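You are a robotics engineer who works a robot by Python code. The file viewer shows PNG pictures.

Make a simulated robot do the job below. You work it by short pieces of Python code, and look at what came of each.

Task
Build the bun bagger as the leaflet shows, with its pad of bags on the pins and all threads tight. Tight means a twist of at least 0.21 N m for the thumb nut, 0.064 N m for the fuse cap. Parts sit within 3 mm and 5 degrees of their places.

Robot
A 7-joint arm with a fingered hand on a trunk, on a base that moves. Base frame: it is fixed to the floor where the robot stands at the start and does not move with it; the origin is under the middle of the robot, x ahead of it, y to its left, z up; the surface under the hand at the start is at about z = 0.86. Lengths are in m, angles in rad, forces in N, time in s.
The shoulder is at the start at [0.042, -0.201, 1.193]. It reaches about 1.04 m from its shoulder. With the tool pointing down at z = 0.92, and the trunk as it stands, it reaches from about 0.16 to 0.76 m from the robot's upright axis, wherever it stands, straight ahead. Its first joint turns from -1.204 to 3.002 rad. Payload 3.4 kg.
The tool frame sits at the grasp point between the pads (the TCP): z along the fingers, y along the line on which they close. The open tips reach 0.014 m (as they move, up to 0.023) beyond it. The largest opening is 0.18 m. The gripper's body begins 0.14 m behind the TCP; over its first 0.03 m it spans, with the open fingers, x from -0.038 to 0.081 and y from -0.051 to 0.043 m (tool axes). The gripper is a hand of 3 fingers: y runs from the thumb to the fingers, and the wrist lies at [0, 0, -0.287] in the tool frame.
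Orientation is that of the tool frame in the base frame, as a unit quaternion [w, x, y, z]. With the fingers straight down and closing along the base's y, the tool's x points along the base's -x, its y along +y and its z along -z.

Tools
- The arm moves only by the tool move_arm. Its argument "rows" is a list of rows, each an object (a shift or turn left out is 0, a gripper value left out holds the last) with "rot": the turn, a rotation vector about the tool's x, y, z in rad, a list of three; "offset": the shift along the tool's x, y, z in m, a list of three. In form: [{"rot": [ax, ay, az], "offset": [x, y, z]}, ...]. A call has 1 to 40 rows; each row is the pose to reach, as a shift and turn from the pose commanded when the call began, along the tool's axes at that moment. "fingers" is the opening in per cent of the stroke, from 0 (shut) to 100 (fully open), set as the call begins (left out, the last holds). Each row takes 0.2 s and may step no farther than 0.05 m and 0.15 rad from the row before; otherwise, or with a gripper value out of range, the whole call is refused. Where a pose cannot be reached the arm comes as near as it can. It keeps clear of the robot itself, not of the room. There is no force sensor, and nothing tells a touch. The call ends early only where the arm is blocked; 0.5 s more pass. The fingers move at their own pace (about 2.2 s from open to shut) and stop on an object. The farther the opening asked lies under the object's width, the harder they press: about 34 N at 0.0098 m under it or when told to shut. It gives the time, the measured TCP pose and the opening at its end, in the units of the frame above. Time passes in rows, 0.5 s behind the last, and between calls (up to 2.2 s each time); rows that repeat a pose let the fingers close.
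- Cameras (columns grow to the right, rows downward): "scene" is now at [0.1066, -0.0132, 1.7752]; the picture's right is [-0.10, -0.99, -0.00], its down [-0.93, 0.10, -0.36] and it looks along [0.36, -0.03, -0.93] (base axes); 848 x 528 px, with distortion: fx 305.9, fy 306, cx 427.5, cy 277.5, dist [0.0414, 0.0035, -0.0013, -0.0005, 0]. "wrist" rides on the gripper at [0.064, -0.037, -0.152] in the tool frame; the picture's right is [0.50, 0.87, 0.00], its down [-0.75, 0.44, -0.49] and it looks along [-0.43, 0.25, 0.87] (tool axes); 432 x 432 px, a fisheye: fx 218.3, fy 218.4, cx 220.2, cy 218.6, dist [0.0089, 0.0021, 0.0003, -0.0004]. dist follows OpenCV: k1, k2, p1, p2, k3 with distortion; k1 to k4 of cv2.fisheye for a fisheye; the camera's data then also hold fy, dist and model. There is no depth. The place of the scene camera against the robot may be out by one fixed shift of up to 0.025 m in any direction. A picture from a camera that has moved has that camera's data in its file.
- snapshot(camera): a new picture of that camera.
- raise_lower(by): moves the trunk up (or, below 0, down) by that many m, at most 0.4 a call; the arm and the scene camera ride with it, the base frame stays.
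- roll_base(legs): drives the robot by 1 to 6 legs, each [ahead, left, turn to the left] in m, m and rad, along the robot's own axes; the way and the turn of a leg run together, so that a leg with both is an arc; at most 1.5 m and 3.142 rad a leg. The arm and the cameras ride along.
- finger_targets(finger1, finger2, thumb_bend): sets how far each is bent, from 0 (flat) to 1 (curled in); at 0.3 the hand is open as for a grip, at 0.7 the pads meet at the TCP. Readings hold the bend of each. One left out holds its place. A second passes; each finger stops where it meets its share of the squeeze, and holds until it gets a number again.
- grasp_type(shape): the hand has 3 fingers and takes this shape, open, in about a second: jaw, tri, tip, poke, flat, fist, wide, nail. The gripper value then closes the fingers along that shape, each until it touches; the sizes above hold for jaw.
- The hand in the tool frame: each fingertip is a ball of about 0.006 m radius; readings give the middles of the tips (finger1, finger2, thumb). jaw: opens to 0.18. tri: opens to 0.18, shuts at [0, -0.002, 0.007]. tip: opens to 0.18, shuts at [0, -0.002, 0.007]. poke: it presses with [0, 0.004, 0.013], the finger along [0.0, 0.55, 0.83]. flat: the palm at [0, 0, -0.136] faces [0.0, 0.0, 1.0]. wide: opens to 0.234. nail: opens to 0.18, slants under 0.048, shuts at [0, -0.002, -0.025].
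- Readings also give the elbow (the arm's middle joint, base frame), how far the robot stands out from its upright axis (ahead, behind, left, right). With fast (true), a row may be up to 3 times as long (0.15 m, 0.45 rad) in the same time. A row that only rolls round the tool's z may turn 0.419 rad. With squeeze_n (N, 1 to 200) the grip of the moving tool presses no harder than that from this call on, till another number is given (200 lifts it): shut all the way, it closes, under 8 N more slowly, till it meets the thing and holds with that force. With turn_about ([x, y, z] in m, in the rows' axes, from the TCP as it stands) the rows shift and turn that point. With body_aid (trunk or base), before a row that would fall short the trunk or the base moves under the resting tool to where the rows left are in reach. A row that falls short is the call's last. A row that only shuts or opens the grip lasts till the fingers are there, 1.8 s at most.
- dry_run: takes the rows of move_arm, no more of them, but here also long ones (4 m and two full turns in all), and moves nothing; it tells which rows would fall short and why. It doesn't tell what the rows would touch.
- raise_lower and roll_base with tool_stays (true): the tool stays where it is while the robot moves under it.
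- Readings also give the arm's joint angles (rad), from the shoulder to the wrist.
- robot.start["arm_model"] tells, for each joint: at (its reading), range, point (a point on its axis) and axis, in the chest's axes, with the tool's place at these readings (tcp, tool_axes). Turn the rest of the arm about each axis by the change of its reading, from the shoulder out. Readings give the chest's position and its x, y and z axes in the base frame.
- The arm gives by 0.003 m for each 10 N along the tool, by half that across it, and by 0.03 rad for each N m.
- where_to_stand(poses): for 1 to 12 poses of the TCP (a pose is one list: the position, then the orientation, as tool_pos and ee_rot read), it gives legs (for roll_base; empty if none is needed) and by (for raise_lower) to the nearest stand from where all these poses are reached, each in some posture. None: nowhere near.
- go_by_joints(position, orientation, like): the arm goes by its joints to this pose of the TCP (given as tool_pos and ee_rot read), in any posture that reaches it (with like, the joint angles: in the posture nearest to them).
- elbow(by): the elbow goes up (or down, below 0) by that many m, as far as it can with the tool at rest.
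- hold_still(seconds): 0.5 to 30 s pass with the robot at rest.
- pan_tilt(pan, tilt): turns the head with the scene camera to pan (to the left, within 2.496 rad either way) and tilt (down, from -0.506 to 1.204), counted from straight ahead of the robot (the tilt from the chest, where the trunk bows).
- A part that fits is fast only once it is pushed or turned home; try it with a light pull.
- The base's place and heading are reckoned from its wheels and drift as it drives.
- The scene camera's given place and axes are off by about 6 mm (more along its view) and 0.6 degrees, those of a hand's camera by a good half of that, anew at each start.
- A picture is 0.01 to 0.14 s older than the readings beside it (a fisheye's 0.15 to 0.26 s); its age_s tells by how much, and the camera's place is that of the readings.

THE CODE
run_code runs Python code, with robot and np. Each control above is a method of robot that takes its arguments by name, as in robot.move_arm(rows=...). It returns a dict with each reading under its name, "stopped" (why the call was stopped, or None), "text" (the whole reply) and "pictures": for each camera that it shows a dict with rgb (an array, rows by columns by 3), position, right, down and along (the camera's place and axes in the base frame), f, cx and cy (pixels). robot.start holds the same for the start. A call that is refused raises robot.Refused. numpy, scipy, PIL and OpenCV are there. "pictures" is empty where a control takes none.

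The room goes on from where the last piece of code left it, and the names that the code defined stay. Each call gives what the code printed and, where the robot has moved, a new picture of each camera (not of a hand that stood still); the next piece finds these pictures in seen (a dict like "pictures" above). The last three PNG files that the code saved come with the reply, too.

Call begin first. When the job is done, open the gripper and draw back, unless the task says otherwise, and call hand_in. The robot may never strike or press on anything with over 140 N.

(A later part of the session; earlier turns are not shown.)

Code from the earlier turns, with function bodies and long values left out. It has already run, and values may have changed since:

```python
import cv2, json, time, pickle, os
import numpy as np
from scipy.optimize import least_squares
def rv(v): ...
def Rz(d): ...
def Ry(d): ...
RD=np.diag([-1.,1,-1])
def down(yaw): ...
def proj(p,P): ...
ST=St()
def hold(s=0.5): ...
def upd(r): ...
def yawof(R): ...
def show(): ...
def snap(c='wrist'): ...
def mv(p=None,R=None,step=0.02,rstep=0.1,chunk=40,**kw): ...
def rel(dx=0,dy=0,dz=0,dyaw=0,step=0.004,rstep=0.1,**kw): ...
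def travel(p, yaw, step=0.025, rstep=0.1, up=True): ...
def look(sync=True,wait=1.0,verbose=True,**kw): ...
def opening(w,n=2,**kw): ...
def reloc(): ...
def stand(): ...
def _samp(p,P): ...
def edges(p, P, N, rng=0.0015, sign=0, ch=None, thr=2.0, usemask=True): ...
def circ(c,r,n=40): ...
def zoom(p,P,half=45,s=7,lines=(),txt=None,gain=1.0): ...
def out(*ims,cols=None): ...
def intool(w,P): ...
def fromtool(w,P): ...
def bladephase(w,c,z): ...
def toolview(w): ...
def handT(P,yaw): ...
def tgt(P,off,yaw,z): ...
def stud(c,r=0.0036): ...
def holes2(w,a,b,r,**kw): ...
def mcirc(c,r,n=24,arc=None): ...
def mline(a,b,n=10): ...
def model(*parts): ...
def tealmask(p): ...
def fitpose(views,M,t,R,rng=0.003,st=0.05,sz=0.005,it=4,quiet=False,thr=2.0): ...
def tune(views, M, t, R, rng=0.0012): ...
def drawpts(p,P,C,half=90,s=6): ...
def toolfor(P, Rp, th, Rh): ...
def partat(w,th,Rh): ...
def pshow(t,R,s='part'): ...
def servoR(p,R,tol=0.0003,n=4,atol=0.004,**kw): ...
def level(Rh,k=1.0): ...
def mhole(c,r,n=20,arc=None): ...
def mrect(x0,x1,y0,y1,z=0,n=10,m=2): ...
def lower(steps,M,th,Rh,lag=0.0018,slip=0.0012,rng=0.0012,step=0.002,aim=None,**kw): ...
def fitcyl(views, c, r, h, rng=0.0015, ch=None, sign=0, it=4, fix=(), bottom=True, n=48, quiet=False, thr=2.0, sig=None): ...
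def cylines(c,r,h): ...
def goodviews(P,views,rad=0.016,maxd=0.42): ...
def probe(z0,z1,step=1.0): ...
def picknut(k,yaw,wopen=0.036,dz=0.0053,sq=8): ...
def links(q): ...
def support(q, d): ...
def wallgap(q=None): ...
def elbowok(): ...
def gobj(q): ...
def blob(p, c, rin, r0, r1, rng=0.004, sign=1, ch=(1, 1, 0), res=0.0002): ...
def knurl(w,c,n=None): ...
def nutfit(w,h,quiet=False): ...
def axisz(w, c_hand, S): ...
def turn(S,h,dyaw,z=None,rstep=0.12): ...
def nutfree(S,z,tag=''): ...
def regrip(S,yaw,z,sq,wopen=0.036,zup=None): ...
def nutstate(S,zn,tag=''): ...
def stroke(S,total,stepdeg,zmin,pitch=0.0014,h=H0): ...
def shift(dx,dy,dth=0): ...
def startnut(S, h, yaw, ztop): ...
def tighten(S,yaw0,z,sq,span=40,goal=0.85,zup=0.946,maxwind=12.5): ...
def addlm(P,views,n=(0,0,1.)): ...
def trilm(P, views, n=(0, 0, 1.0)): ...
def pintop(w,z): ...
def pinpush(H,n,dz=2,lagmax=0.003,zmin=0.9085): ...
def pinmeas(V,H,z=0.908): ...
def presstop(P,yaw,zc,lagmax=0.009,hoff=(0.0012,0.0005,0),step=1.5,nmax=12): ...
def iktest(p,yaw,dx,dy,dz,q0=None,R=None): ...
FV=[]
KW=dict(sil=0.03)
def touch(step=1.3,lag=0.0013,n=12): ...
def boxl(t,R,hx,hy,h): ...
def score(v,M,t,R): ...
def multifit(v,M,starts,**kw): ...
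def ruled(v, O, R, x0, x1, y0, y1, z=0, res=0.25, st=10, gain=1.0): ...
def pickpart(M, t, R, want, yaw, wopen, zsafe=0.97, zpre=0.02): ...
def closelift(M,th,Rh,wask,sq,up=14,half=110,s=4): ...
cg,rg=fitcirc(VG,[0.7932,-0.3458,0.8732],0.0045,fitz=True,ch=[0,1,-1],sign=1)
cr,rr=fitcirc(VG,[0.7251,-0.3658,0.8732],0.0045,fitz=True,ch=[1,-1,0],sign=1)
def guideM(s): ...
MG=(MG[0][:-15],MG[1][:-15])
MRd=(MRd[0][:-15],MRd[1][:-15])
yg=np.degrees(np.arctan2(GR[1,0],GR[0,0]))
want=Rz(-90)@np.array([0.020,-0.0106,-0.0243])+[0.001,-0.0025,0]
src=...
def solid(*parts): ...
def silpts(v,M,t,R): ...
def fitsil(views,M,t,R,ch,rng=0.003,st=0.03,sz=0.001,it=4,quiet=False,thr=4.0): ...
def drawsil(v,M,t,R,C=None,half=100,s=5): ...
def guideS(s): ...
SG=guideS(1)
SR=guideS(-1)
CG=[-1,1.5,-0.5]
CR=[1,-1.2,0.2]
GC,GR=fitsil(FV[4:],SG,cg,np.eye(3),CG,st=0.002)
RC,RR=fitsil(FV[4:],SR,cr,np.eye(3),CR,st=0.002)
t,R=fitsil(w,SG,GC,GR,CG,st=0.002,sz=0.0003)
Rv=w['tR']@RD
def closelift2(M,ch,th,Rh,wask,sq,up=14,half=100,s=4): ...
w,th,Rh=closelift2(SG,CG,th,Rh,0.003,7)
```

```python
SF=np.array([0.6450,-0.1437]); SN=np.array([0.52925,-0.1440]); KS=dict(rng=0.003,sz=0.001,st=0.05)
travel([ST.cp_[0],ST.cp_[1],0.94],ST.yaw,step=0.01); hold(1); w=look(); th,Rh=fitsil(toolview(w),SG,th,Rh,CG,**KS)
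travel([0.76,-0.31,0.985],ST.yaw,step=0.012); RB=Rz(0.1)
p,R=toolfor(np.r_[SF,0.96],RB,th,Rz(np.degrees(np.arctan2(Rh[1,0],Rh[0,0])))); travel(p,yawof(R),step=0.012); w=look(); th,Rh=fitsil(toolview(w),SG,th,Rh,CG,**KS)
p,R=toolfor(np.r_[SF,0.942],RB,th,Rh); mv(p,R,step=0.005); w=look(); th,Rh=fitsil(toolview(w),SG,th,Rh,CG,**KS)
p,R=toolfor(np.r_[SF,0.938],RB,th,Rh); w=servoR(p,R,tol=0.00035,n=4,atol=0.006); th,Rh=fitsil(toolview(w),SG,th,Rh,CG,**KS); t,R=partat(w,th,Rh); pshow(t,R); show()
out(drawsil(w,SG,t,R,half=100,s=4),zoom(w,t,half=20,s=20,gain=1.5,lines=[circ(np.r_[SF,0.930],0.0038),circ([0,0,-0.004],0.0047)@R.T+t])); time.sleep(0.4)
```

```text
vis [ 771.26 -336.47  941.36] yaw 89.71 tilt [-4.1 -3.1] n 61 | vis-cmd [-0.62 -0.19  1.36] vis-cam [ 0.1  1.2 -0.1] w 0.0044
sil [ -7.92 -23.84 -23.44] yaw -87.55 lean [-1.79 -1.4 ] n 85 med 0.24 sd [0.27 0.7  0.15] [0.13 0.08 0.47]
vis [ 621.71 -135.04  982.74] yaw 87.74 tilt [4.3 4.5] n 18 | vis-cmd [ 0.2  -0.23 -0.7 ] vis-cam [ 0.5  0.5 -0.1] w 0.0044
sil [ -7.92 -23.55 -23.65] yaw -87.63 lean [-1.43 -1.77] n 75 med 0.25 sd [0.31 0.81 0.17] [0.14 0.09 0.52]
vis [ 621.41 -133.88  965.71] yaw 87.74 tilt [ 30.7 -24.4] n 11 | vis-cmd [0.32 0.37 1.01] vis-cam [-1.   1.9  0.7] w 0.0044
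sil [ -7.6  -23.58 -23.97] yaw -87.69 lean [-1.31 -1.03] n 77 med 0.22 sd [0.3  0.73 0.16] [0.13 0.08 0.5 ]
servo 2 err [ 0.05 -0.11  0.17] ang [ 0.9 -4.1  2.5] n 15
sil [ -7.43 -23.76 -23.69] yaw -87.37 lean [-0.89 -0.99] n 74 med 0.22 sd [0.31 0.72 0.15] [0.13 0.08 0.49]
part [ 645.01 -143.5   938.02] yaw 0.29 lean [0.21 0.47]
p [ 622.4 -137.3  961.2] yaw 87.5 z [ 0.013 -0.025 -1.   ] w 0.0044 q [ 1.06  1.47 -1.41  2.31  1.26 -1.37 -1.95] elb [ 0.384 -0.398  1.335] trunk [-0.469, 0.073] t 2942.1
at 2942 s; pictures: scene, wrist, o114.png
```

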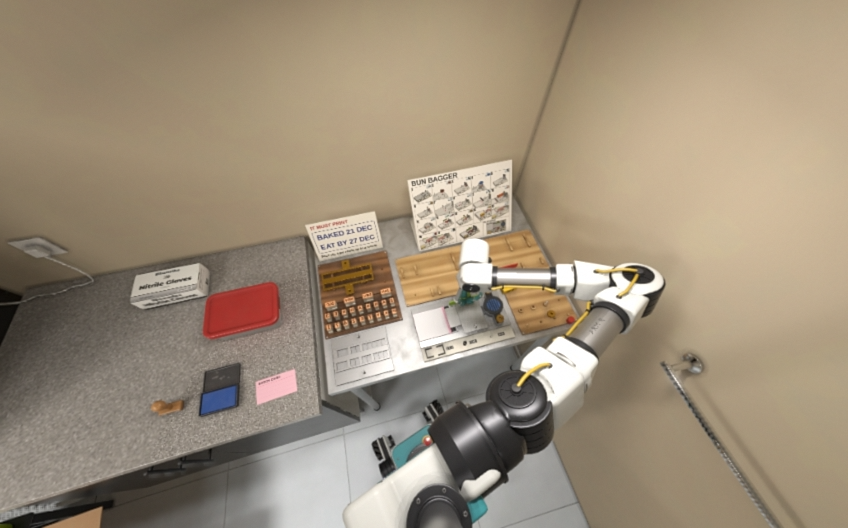

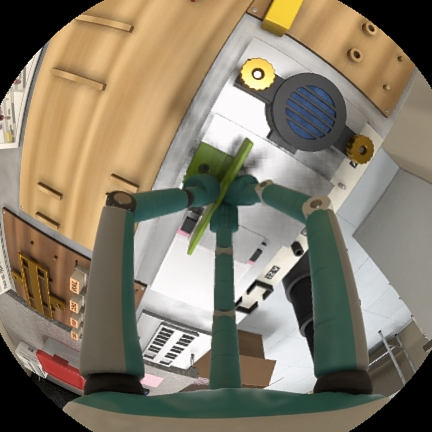

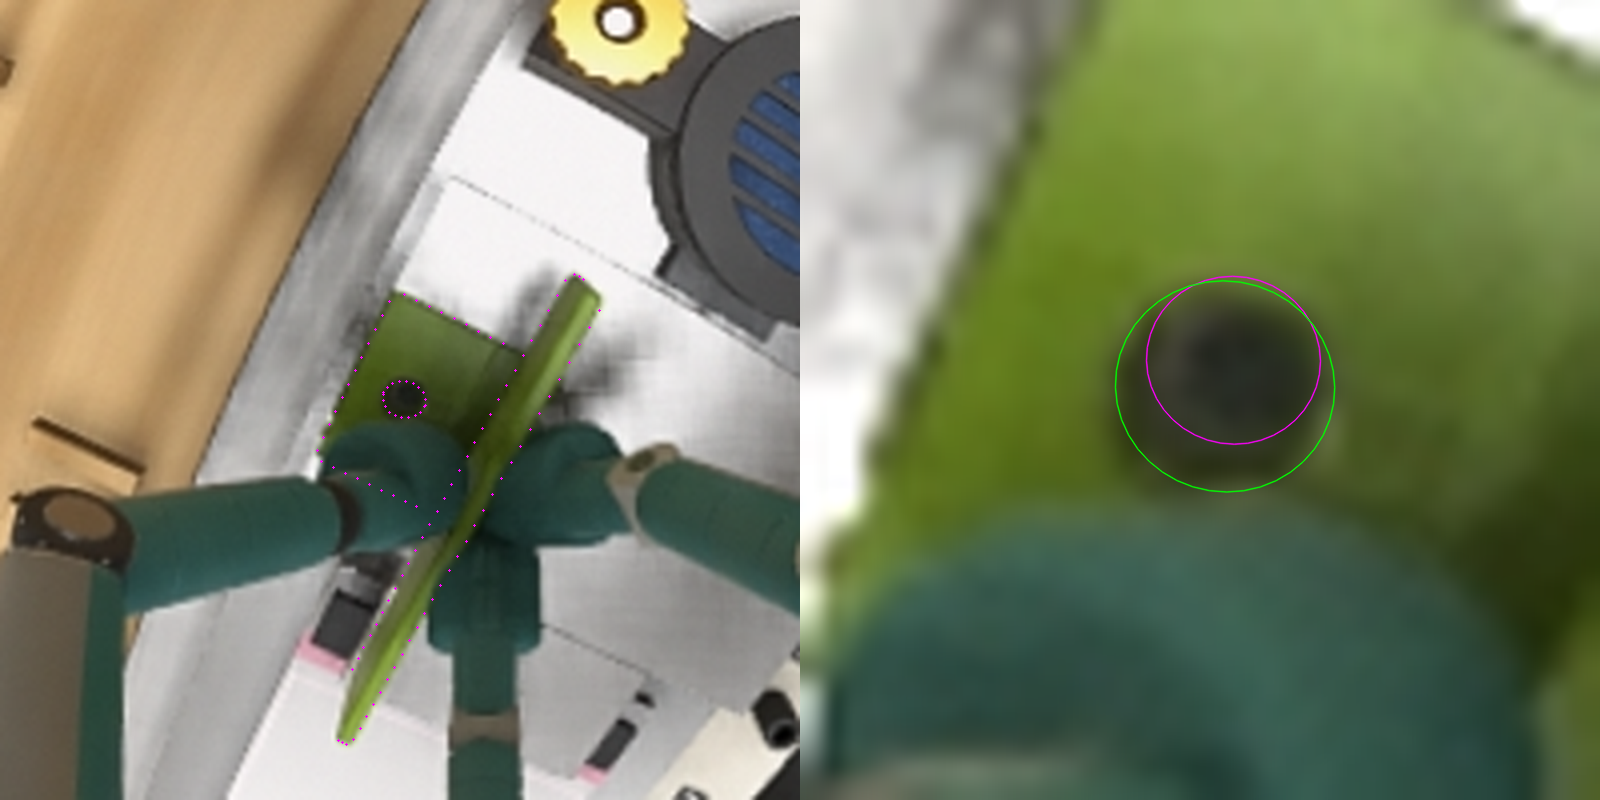

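```python
def lower2(steps,M,ch,th,Rh,lag=0.0018,slip=0.0018):
    t0=th.copy()
    for dz in steps:
        rel(dz=-dz,step=0.002); w=look(sync=False,verbose=False,wait=0.8); L=w['tp'][2]-ST.cp_[2]
        th,Rh=fitsil(toolview(w),M,th,Rh,ch,rng=0.002,quiet=True,sz=0.001,st=0.05,it=3); t,R=partat(w,th,Rh)
        print('lag %.1f'%(L*1000),'z %.1f'%(w['tp'][2]*1000),'inhand',((th-t0)*1000).round(1),end=' '); pshow(t,R)
        if L>lag or np.linalg.norm(th-t0)>slip: print('contact'); break
    return w,th,Rh
w,th,Rh=lower2([2,1.5,1.5,2,2,3,3,2,1.5,1.5,1.2],SG,CG,th,Rh); t,R=partat(w,th,Rh); print(ST.w)
out(drawsil(w,SG,t,R,half=100,s=5)); time.sleep(0.4)
```

```text
lag 0.4 z 959.6 inhand [-0.   0.   0.2] part [ 644.48 -142.9   936.64] yaw 0.47 lean [0.44 0.93]
lag 0.4 z 958.1 inhand [-0.1  0.   0.1] part [ 645.04 -143.55  935.  ] yaw 0.41 lean [0.41 0.72]
lag 0.6 z 956.8 inhand [-0.1 -0.1  0.2] part [ 644.61 -143.77  933.8 ] yaw 0.55 lean [0.24 0.81]
lag 0.0 z 954.2 inhand [ 0.6 -0.4  1.2] part [ 644.88 -143.8   932.24] yaw 0.79 lean [-2.67 -0.14]
lag -0.4 z 951.8 inhand [ 0.6 -0.5  1.4] part [ 644.93 -143.09  930.  ] yaw 1.39 lean [-3.01 -0.07]
lag 0.7 z 949.9 inhand [-0.2 -0.3  2.4] part [ 644.6  -144.12  929.06] yaw -3.12 lean [-7.88 -1.06]
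contact
0.0033
at 2951 s; pictures: scene, wrist, o115.png
```

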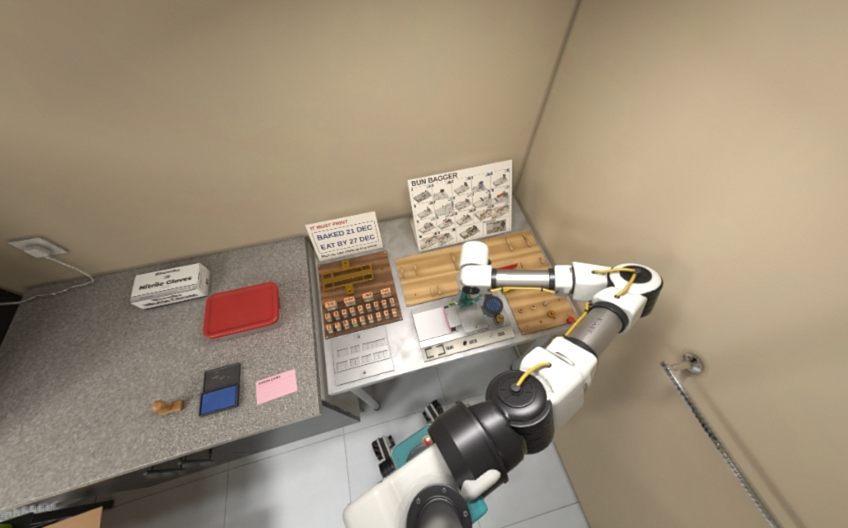

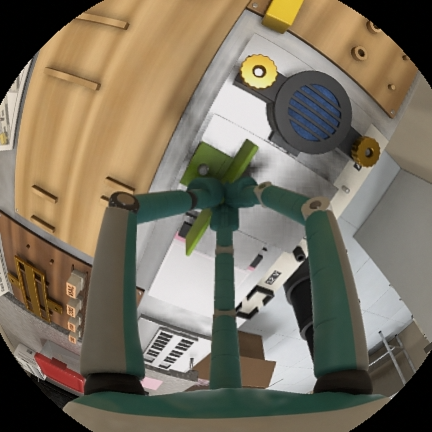

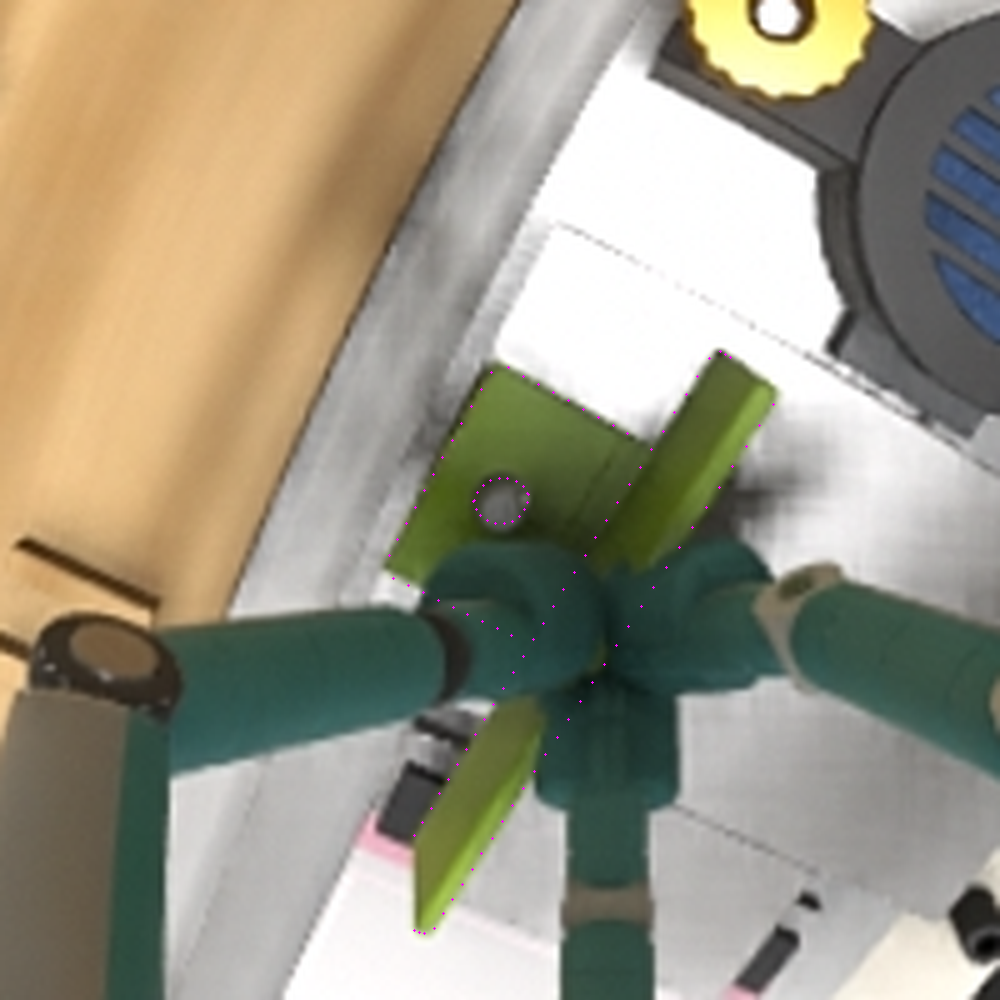

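```python
print(ST.tips*1000)
for z0,a in ((0.928,-8),(0.925,-12),(0.922,-5),(0.919,0),(0.927,-15)):
    t,R=fitsil(w,SG,np.r_[SF,z0],Ry(a)@Rz(-3),CG,rng=0.003,sz=0.004,st=0.15,it=6)
s=snap('scene')
out(zoom(w,np.r_[SF,0.93],half=45,s=9,gain=1.4),zoom(s,np.r_[SF,0.93],half=34,s=12,gain=1.3)); time.sleep(0.4)
```

```text
[[ 2.8  3.7  5.8]
 [-3.2  2.6  5.5]
 [-0.2 -5.5  5.7]]
sil [ 644.67 -144.19  929.5 ] yaw -2.92 lean [-7.88 -0.54] n 74 med 0.23 sd [0.71 0.4  0.15] [0.09 0.14 0.58]
sil [ 644.69 -144.33  930.1 ] yaw -2.71 lean [-7.56  0.02] n 75 med 0.26 sd [0.68 0.39 0.13] [0.09 0.14 0.56]
sil [ 644.63 -144.17  929.36] yaw -3.05 lean [-7.9  -0.87] n 74 med 0.23 sd [0.72 0.4  0.17] [0.09 0.14 0.58]
sil [ 644.87 -143.88  927.41] yaw -2.41 lean [-3.62  1.91] n 55 med 0.29 sd [0.95 1.32 0.19] [0.12 0.18 0.79]
sil [ 644.64 -144.16  929.34] yaw -2.96 lean [-7.96 -0.68] n 74 med 0.23 sd [0.74 0.41 0.13] [0.09 0.15 0.59]
at 2951 s; pictures: o116.png
```

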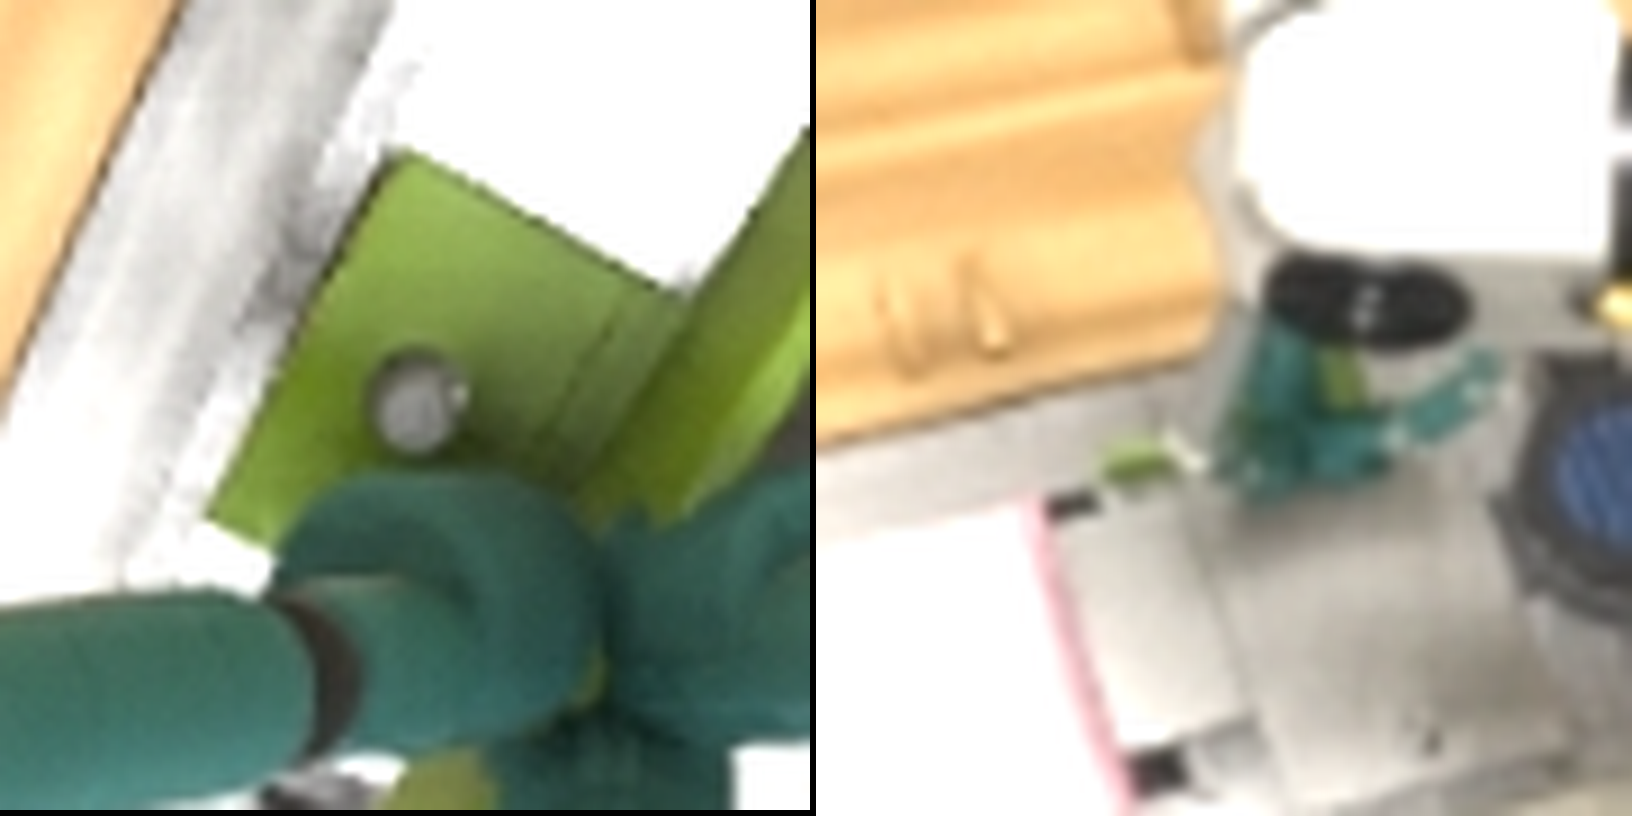

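```python
opening(0.024,n=1); hold(1.0); w=look(sync=False)
for z0,a in ((0.928,-8),(0.919,0)):
    t,R=fitsil(w,SG,np.r_[SF,z0],Ry(a)@Rz(-2),CG,rng=0.003,sz=0.004,st=0.15,it=6)
out(zoom(w,np.r_[SF,0.93],half=90,s=5,gain=1.2),drawsil(w,SG,t,R,np.r_[SF,0.93],90,5)); time.sleep(0.4)
```

```text
vis [ 621.24 -134.53  949.52] yaw 87.72 tilt [ 13.9 -25. ] n 13 | vis-cmd [-0.03  0.01  0.32] vis-cam [ 0.4  1.5 -0.6] w 0.0241
sil [ 644.08 -143.61  917.98] yaw -2.39 lean [0.07 0.15] n 75 med 0.19 sd [0.93 0.41 0.13] [0.09 0.16 0.7 ]
sil [ 644.   -143.53  917.41] yaw -2.46 lean [-0.05 -0.42] n 73 med 0.25 sd [1.07 0.44 0.2 ] [0.1  0.19 0.84]
at 2954 s; pictures: scene, wrist, o117.png
```

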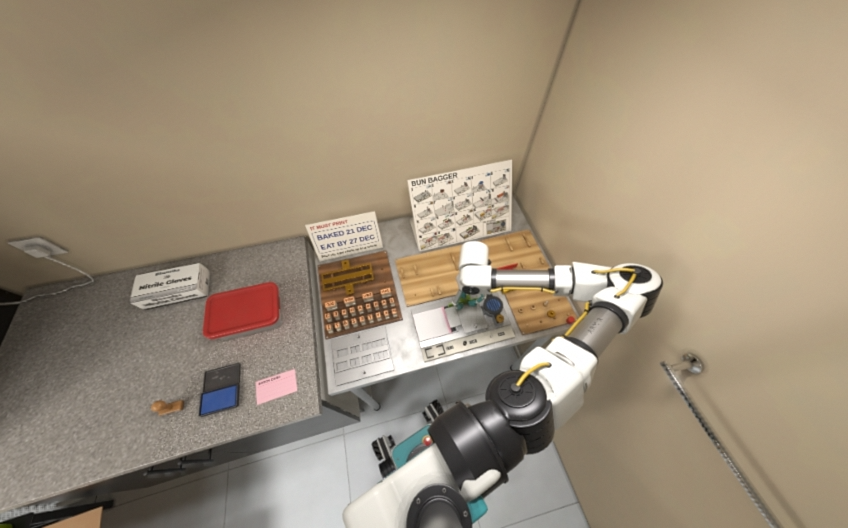

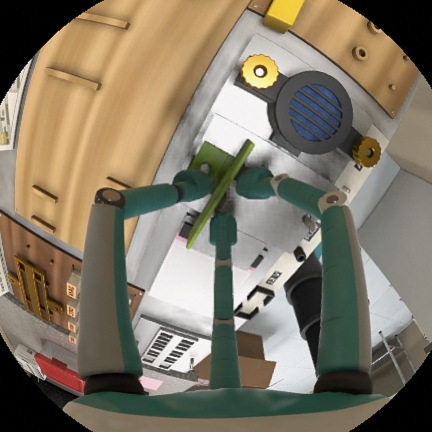

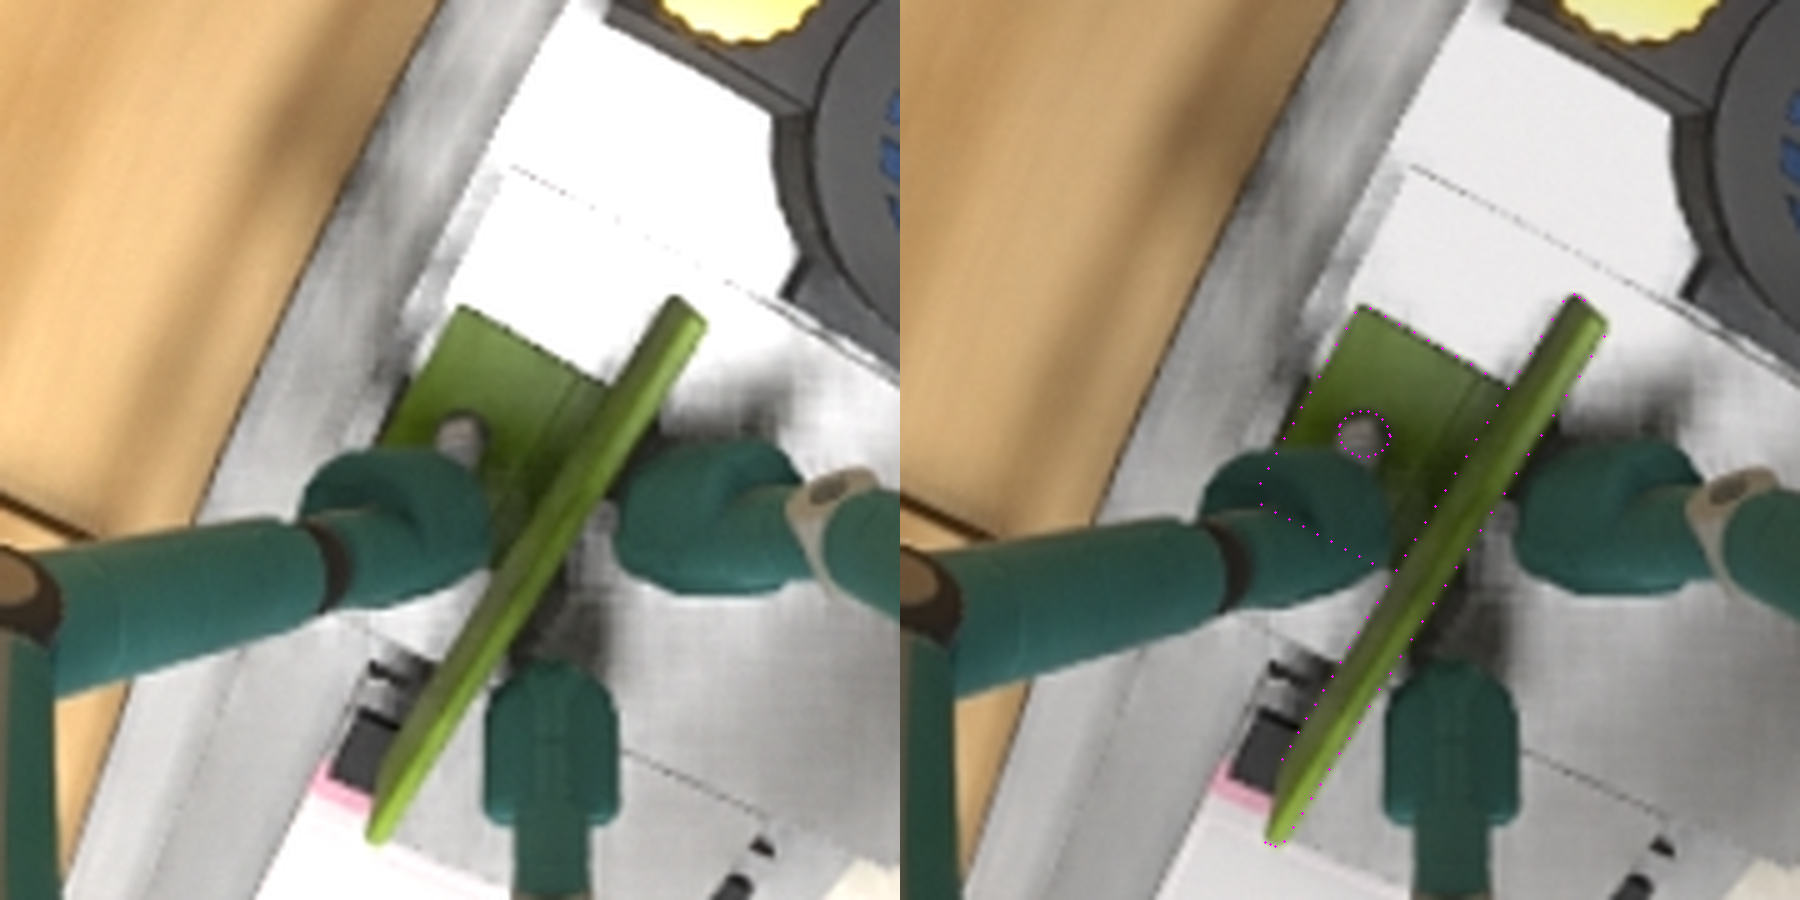

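```python
def gpose(w,M,ch,t,R,quiet=False): 
    t=t.copy(); t[2]=0.9182; return fitsil(w,M,t,Rz(np.degrees(np.arctan2(R[1,0],R[0,0]))),ch,rng=0.003,sz=0.0003,st=0.002,quiet=quiet)
def ydeg(R): return float(np.degrees(np.arctan2(R[1,0],R[0,0])))
def fork(M,ch,s,t,R,yaw,goal,arm=0.048):
    P=t+R@[-0.020*s,arm,0]; u=Rz(yaw)@[0.001,-0.0025,0] if abs((yaw-90+60)%120-60)<1 and s>0 else np.array([-0.0028,0,0])+Rz(yaw)@[0.001,0.0005,0]
    mv([ST.cp_[0],ST.cp_[1],0.965],step=0.008); opening(0.022,n=1,squeeze_n=5); travel([P[0]-u[0],P[1]-u[1],0.965],yaw); w=look(verbose=False)
    w=servoR([P[0]-u[0],P[1]-u[1],0.958],down(yaw),tol=0.0006,n=2,atol=0.03); mv([P[0]-u[0],P[1]-u[1],0.9445],step=0.004); opening(0.011,n=1); hold(0.6)
    for k in range(6):
        w=look(sync=False,verbose=False); t,R=gpose(w,M,ch,t,R); e=goal-ydeg(R)
        if abs(e)<0.5: break
        rel(dx=-np.clip(np.radians(e)*arm*1000*0.8+0.3*np.sign(e),-2.5,2.5),step=0.001)
    opening(0.022,n=1); hold(0.5); mv([ST.cp_[0],ST.cp_[1],0.97],step=0.006); w=look(verbose=False); return (w,)+gpose(w,M,ch,t,R)
w,tG,RG=fork(SG,CG,1,t,R,90,0.5)
out(drawsil(w,SG,tG,RG,np.r_[SF,0.93],100,5)); time.sleep(0.4)
```

```text
servo 2 err [-0.61  0.02 -0.84] ang [-0.5 -1.7 -3.5] n 12
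sil [ 644.1  -144.31  918.26] yaw -3.08 lean [ 0.01 -0.01] n 78 med 0.17 sd [0.11 0.11 0.14] [0.07 0.07 0.22]
sil [ 643.86 -143.56  918.18] yaw -1.52 lean [-0.03  0.02] n 83 med 0.23 sd [0.11 0.11 0.13] [0.06 0.07 0.22]
sil [ 643.58 -143.09  918.15] yaw 0.45 lean [-0.02  0.01] n 81 med 0.23 sd [0.11 0.11 0.13] [0.07 0.07 0.22]
sil [ 643.92 -142.87  917.97] yaw 0.68 lean [0.06 0.  ] n 90 med 0.24 sd [0.11 0.11 0.12] [0.07 0.08 0.24]
at 2972 s; pictures: scene, wrist, o118.png
```

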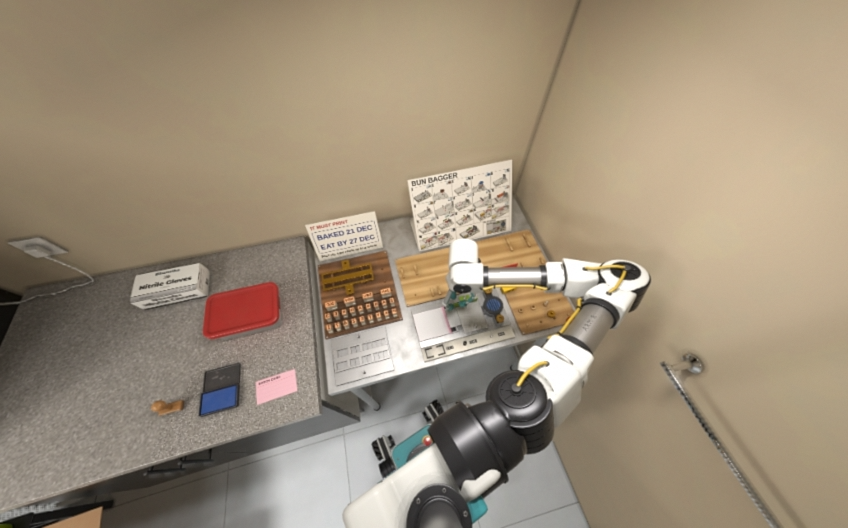

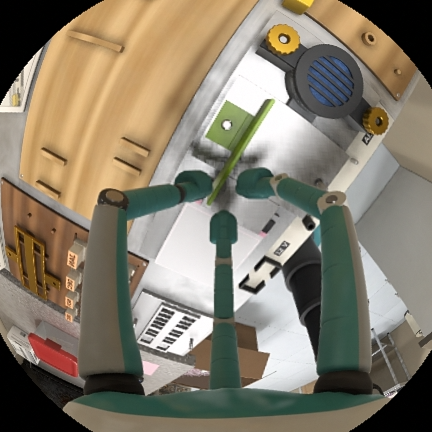

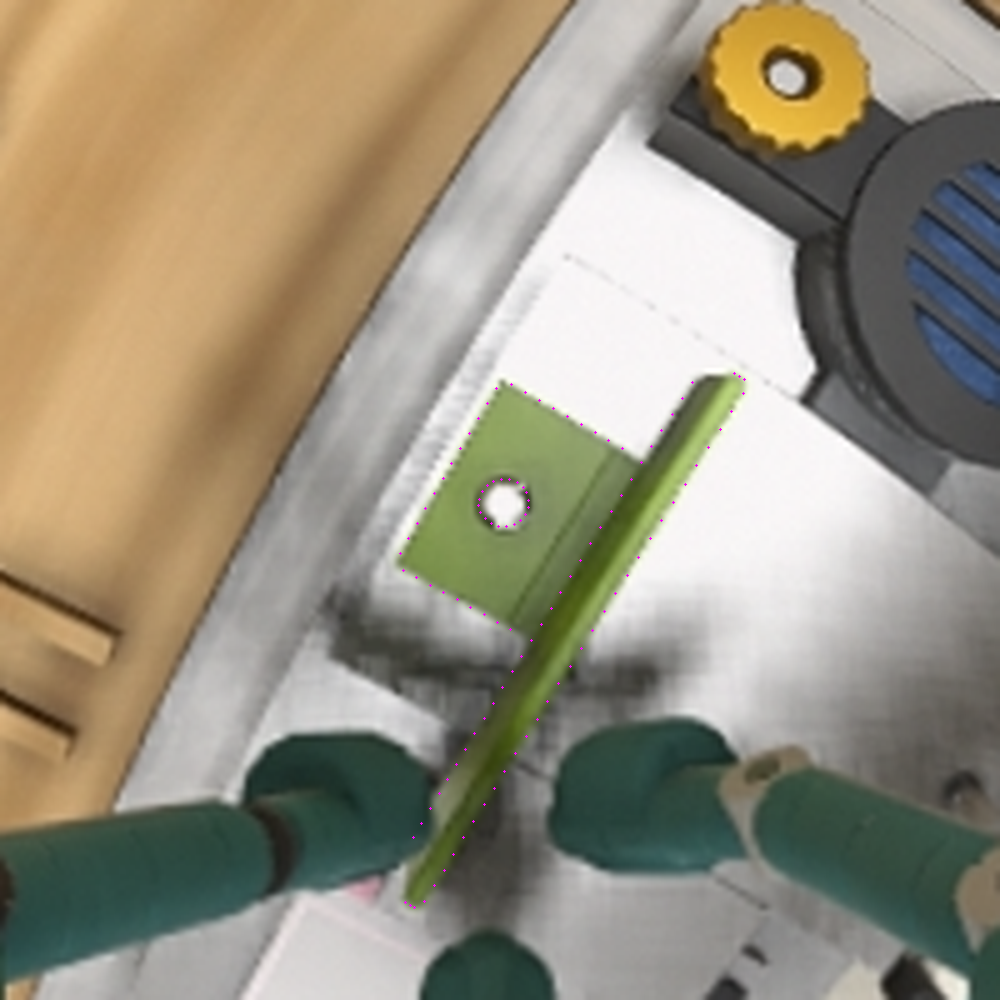

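```python
def pickpart2(M,ch,t,R,want,yaw,wopen,zsafe=0.975,zpre=0.02):
    opening(wopen,n=1); p=t-Rz(yaw)@want; K=dict(rng=0.003,st=0.002,sz=0.0003)
    travel([ST.cp_[0],ST.cp_[1],max(zsafe,ST.cp_[2])],ST.yaw); travel([p[0],p[1],zsafe],yaw); w=look(verbose=False)
    mv(p+[0,0,zpre+0.008],step=0.012); w=look(); t,R=fitsil(w,M,t,R,ch,**K)
    p=t-Rz(yaw)@want; w=servoR(p+[0,0,zpre],down(yaw),tol=0.0007,n=2,atol=0.015)
    mv(p,step=0.005); w=servoR(p,down(yaw),tol=0.0006,n=2,atol=0.015); t,R=fitsil(w,M,t,R,ch,**K)
    Rv=w['tR']@RD; th=Rv.T@(t-w['tp']); Rh=Rv.T@R; pshow(th,Rh,'before'); return w,th,Rh
RC[2]=0.8733; RR=Rz(ydeg(RR))
want=Rz(-30)@np.array([-0.020-0.0027,-0.0106,-0.0235])+[0.001,0.0004,0]
w,th,Rh=pickpart2(SR,CR,RC,RR,want,30+ydeg(RR),0.023)
w,th,Rh=closelift2(SR,CR,th,Rh,0.004,7)
```

```text
vis [ 745.02 -357.35  925.05] yaw 29.59 tilt [ 7.1 -0.4] n 33 | vis-cmd [-1.73 -0.93  0.25] vis-cam [-0.5  2.  -0.2] w 0.0211
sil [ 724.88 -365.84  873.07] yaw -0.26 lean [-0.08  0.01] n 100 med 0.22 sd [0.11 0.1  0.11] [0.07 0.12 0.26]
servo 2 err [-0.15 -0.35 -0.78] ang [0.  6.1 1.4] n 32
servo 0 err [-0.39  0.31  0.29] ang [0.2 6.  1. ] n 28
sil [ 724.92 -366.    873.06] yaw -0.26 lean [-0.19  0.01] n 90 med 0.27 sd [0.11 0.1  0.1 ] [0.06 0.11 0.24]
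before [-24.31   2.92 -23.09] yaw -29.87 lean [ 0.13 -0.07]
0.0055 [[8.3, 4.3, 6.8], [-5.8, 2.1, 6.0], [-0.3, -6.0, 6.6]]
sil [-23.18   4.54 -23.06] yaw -32.50 lean [-1.72  1.32] n 82 med 0.23 sd [0.64 0.34 0.13] [0.13 0.11 0.51]
vis [ 747.27 -356.72  909.77] yaw 29.58 tilt [6.  0.3] n 17 | vis-cmd [-0.09 -0.19 -0.52] vis-cam [-1.1  1.9  0.8] w 0.0059
sil [-23.3    3.2  -22.97] yaw -30.65 lean [-3.15  4.43] n 82 med 0.29 sd [0.66 0.34 0.14] [0.13 0.11 0.54]
0.0059
at 2995 s; pictures: scene, wrist, o119.png
```

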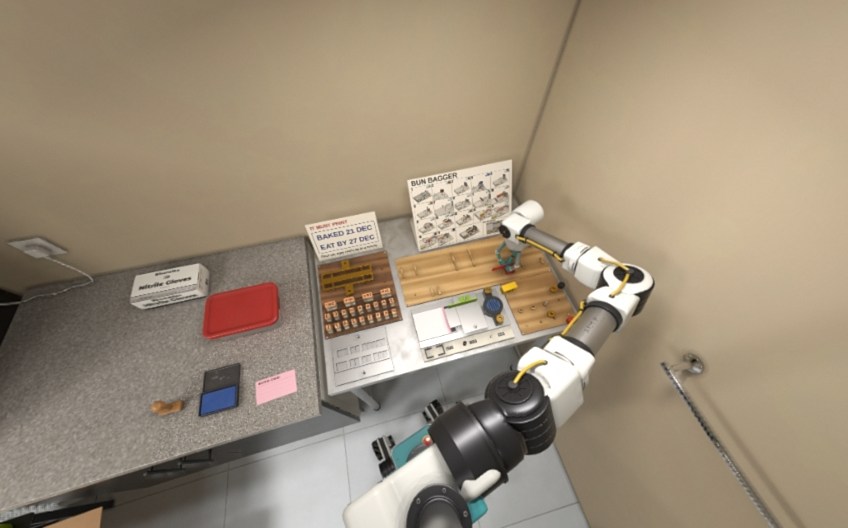

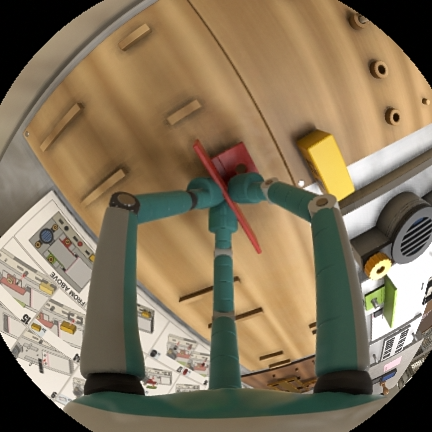

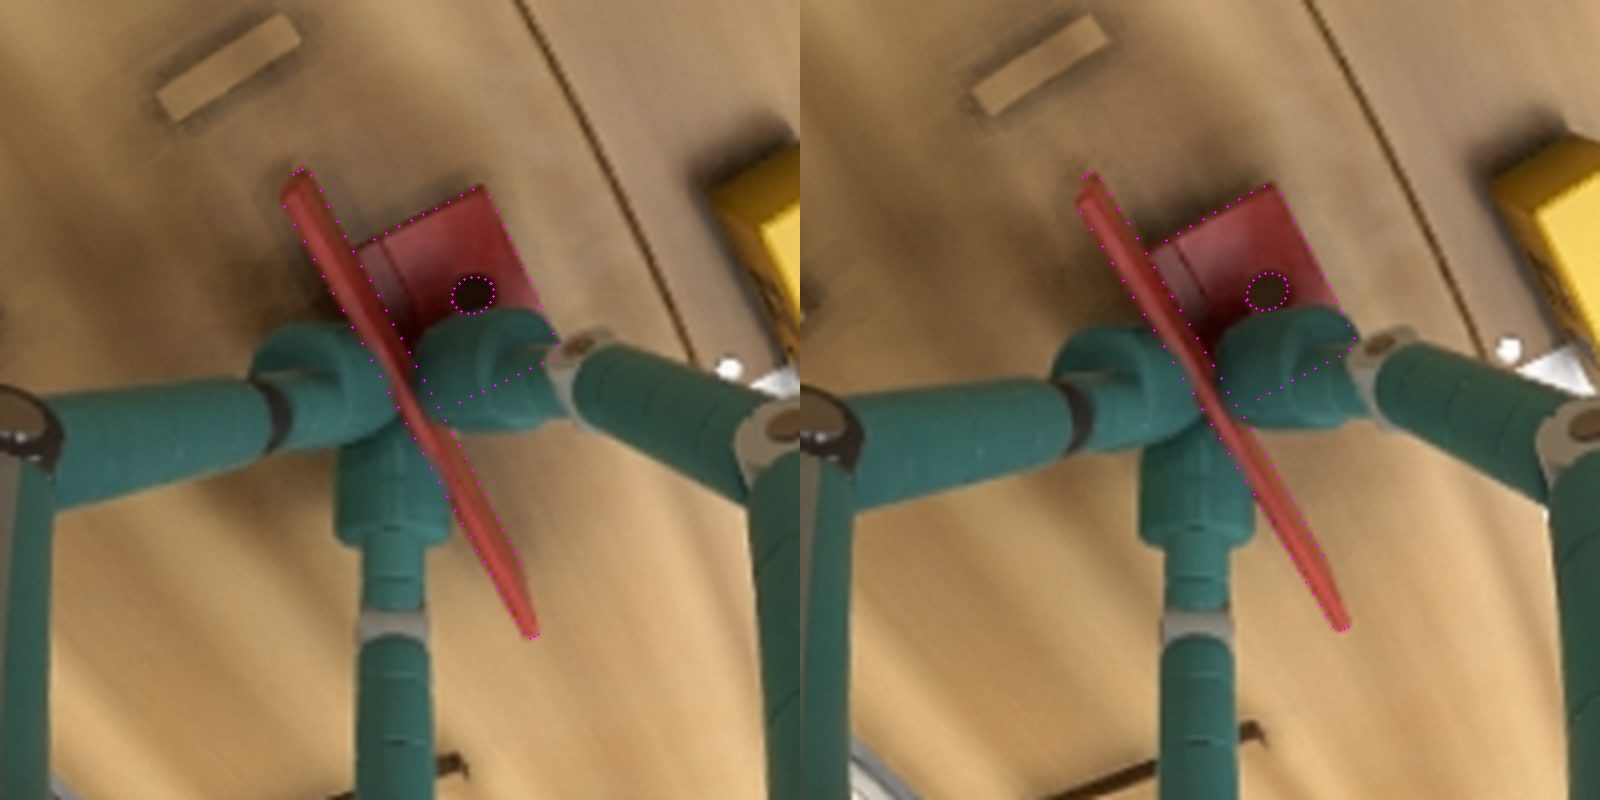

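```python
travel([ST.cp_[0],ST.cp_[1],0.935],ST.yaw,step=0.01); hold(2); w=look(); th0=th.copy(); th,Rh=fitsil(toolview(w),SR,th,Rh,CR,**KS)
assert np.linalg.norm(th-th0)<0.0015
travel([0.735,-0.34,0.995],ST.yaw,step=0.012); RB=Rz(0.5)
p,R=toolfor(np.r_[SN,0.972],RB,th,Rz(ydeg(Rh))); travel(p,yawof(R),step=0.012); w=look(); th,Rh=fitsil(toolview(w),SR,th,Rh,CR,**KS)
p,R=toolfor(np.r_[SN,0.944],RB,th,Rh); mv(p,R,step=0.005,rstep=0.02); w=look(); th,Rh=fitsil(toolview(w),SR,th,Rh,CR,**KS)
p,R=toolfor(np.r_[SN,0.9385],RB,th,Rh); w=servoR(p,R,tol=0.00035,n=4,atol=0.006); th,Rh=fitsil(toolview(w),SR,th,Rh,CR,**KS); t,R=partat(w,th,Rh); pshow(t,R); show()
out(drawsil(w,SR,t,R,half=100,s=4),zoom(w,t,half=20,s=20,gain=1.8,lines=[circ(np.r_[SN,0.930],0.0038),circ([0,0,-0.004],0.0047)@R.T+t])); time.sleep(0.4)
```

```text
vis [ 746.68 -356.98  934.32] yaw 29.60 tilt [-3.5 -5.4] n 31 | vis-cmd [-0.59 -0.26 -0.68] vis-cam [ 0.2  1.3 -0.2] w 0.0057
sil [-23.14   3.   -23.14] yaw -30.25 lean [-4.01  4.36] n 79 med 0.26 sd [0.67 0.34 0.14] [0.13 0.11 0.54]
vis [ 552.67 -136.09  996.01] yaw 30.52 tilt [-3.3  2. ] n 11 | vis-cmd [ 2.   -1.35  0.87] vis-cam [0.1 0.5 0.4] w 0.0056
sil [-22.61   2.76 -21.85] yaw -32.42 lean [-4.97  8.26] n 74 med 0.28 sd [0.65 0.32 0.12] [0.15 0.12 0.6 ]
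vis [ 550.34 -134.18  963.81] yaw 33.54 tilt [-144.2   70. ] n 11 | vis-cmd [-2.46  1.24  0.63] vis-cam [-0.5  0.4  0.3] w 0.0055
sil [-22.68   2.77 -22.14] yaw -32.28 lean [-4.91  7.57] n 79 med 0.32 sd [0.63 0.33 0.13] [0.14 0.12 0.57]
servo 2 err [-0.11  0.28 -0.01] ang [-7.7 -1.1  2.1] n 10
sil [-22.57   2.76 -22.6 ] yaw -32.37 lean [-5.33  7.18] n 80 med 0.30 sd [0.64 0.34 0.13] [0.15 0.13 0.59]
part [ 529.35 -144.    938.01] yaw 0.29 lean [-0.07 -1.  ]
p [ 553.1 -137.5  957.2] yaw 33.0 z [-0.143  0.07  -0.987] w 0.0055 q [ 0.85  1.56 -1.22  2.36  1.46 -1.32 -1.08] elb [ 0.355 -0.412  1.351] trunk [-0.471, 0.071] t 3016.0
at 3016 s; pictures: scene, wrist, o120.png
```

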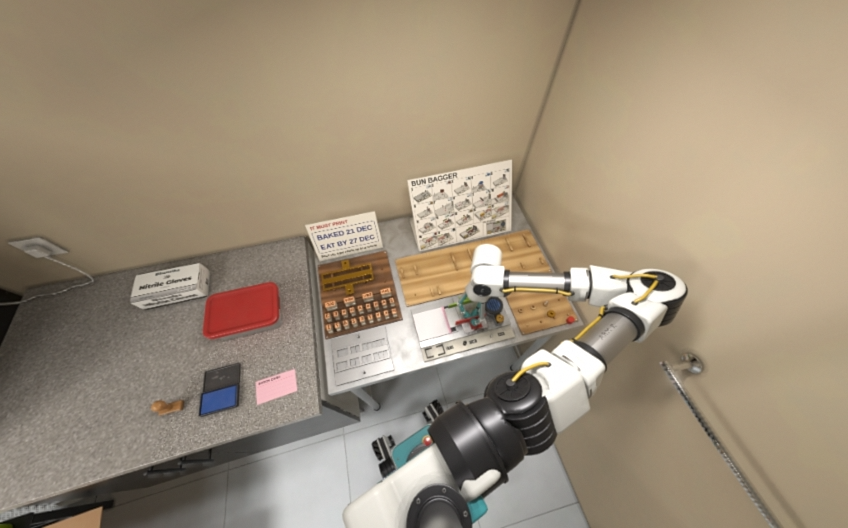

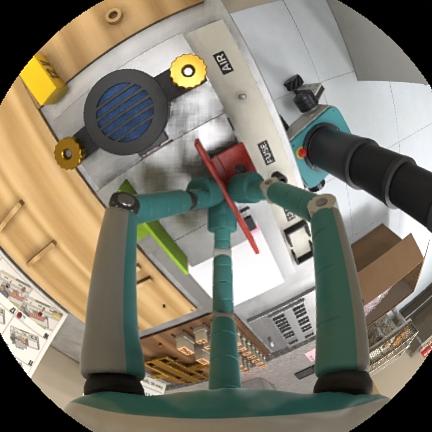

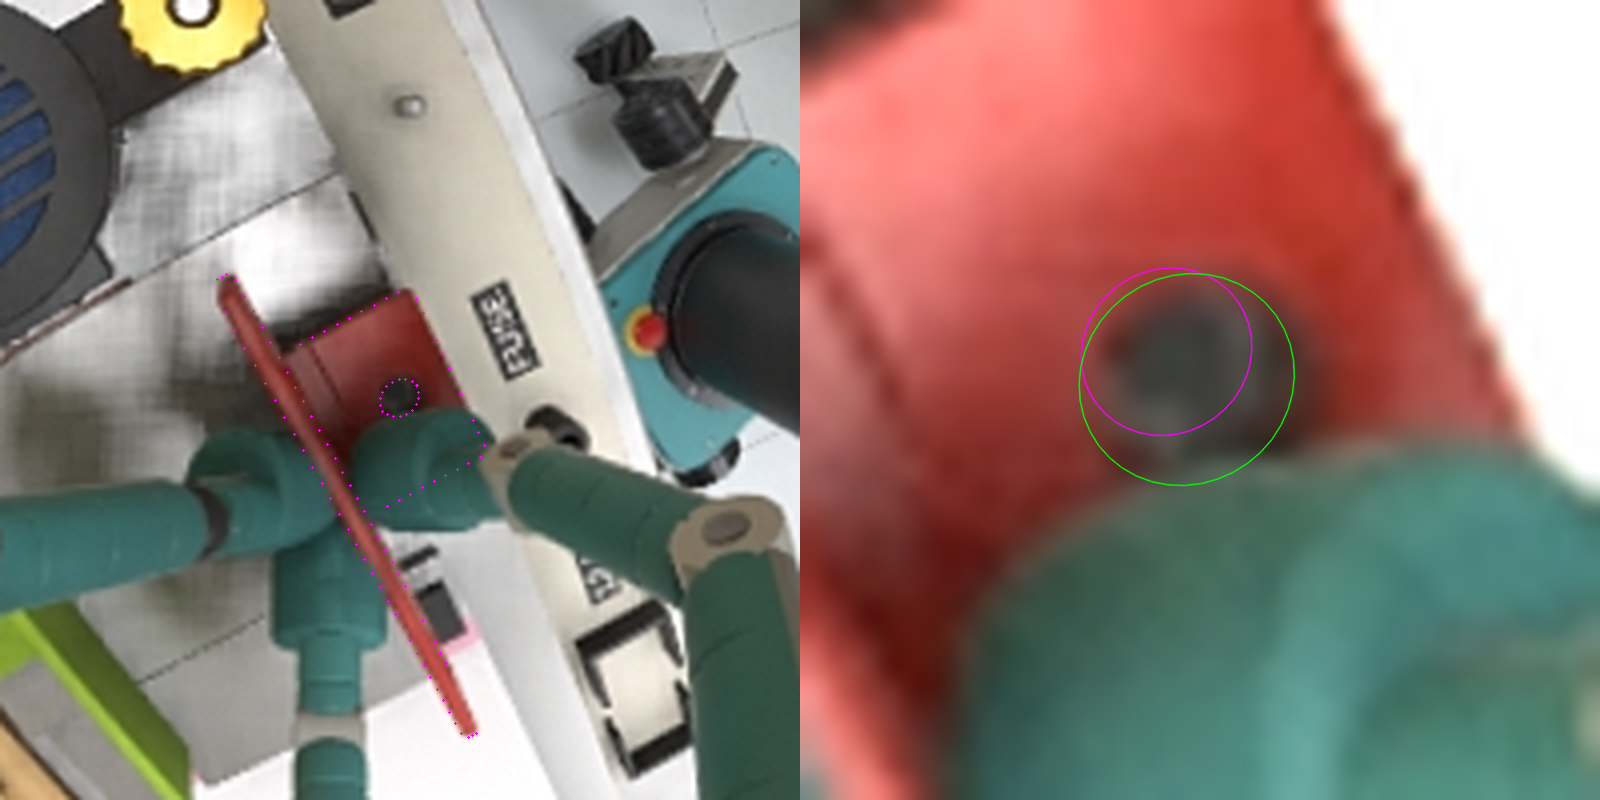

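```python
rel(dx=0.5,dz=-2,step=0.002)
w,th,Rh=lower2([1.5,1.5,1.5,2,2,3,3,2,1.5,1.5,1.2],SR,CR,th,Rh,slip=0.0015); t,R=partat(w,th,Rh); print(ST.w)
out(drawsil(w,SR,t,R,half=100,s=4),zoom(w,t,half=20,s=20,gain=1.8)); time.sleep(0.4)
```

```text
lag 0.3 z 954.8 inhand [-1.  -1.1 -0.7] part [ 529.34 -144.87  934.05] yaw 3.36 lean [ 2.53 -2.08]
contact
0.0045
at 3018 s; pictures: scene, wrist, o121.png
```

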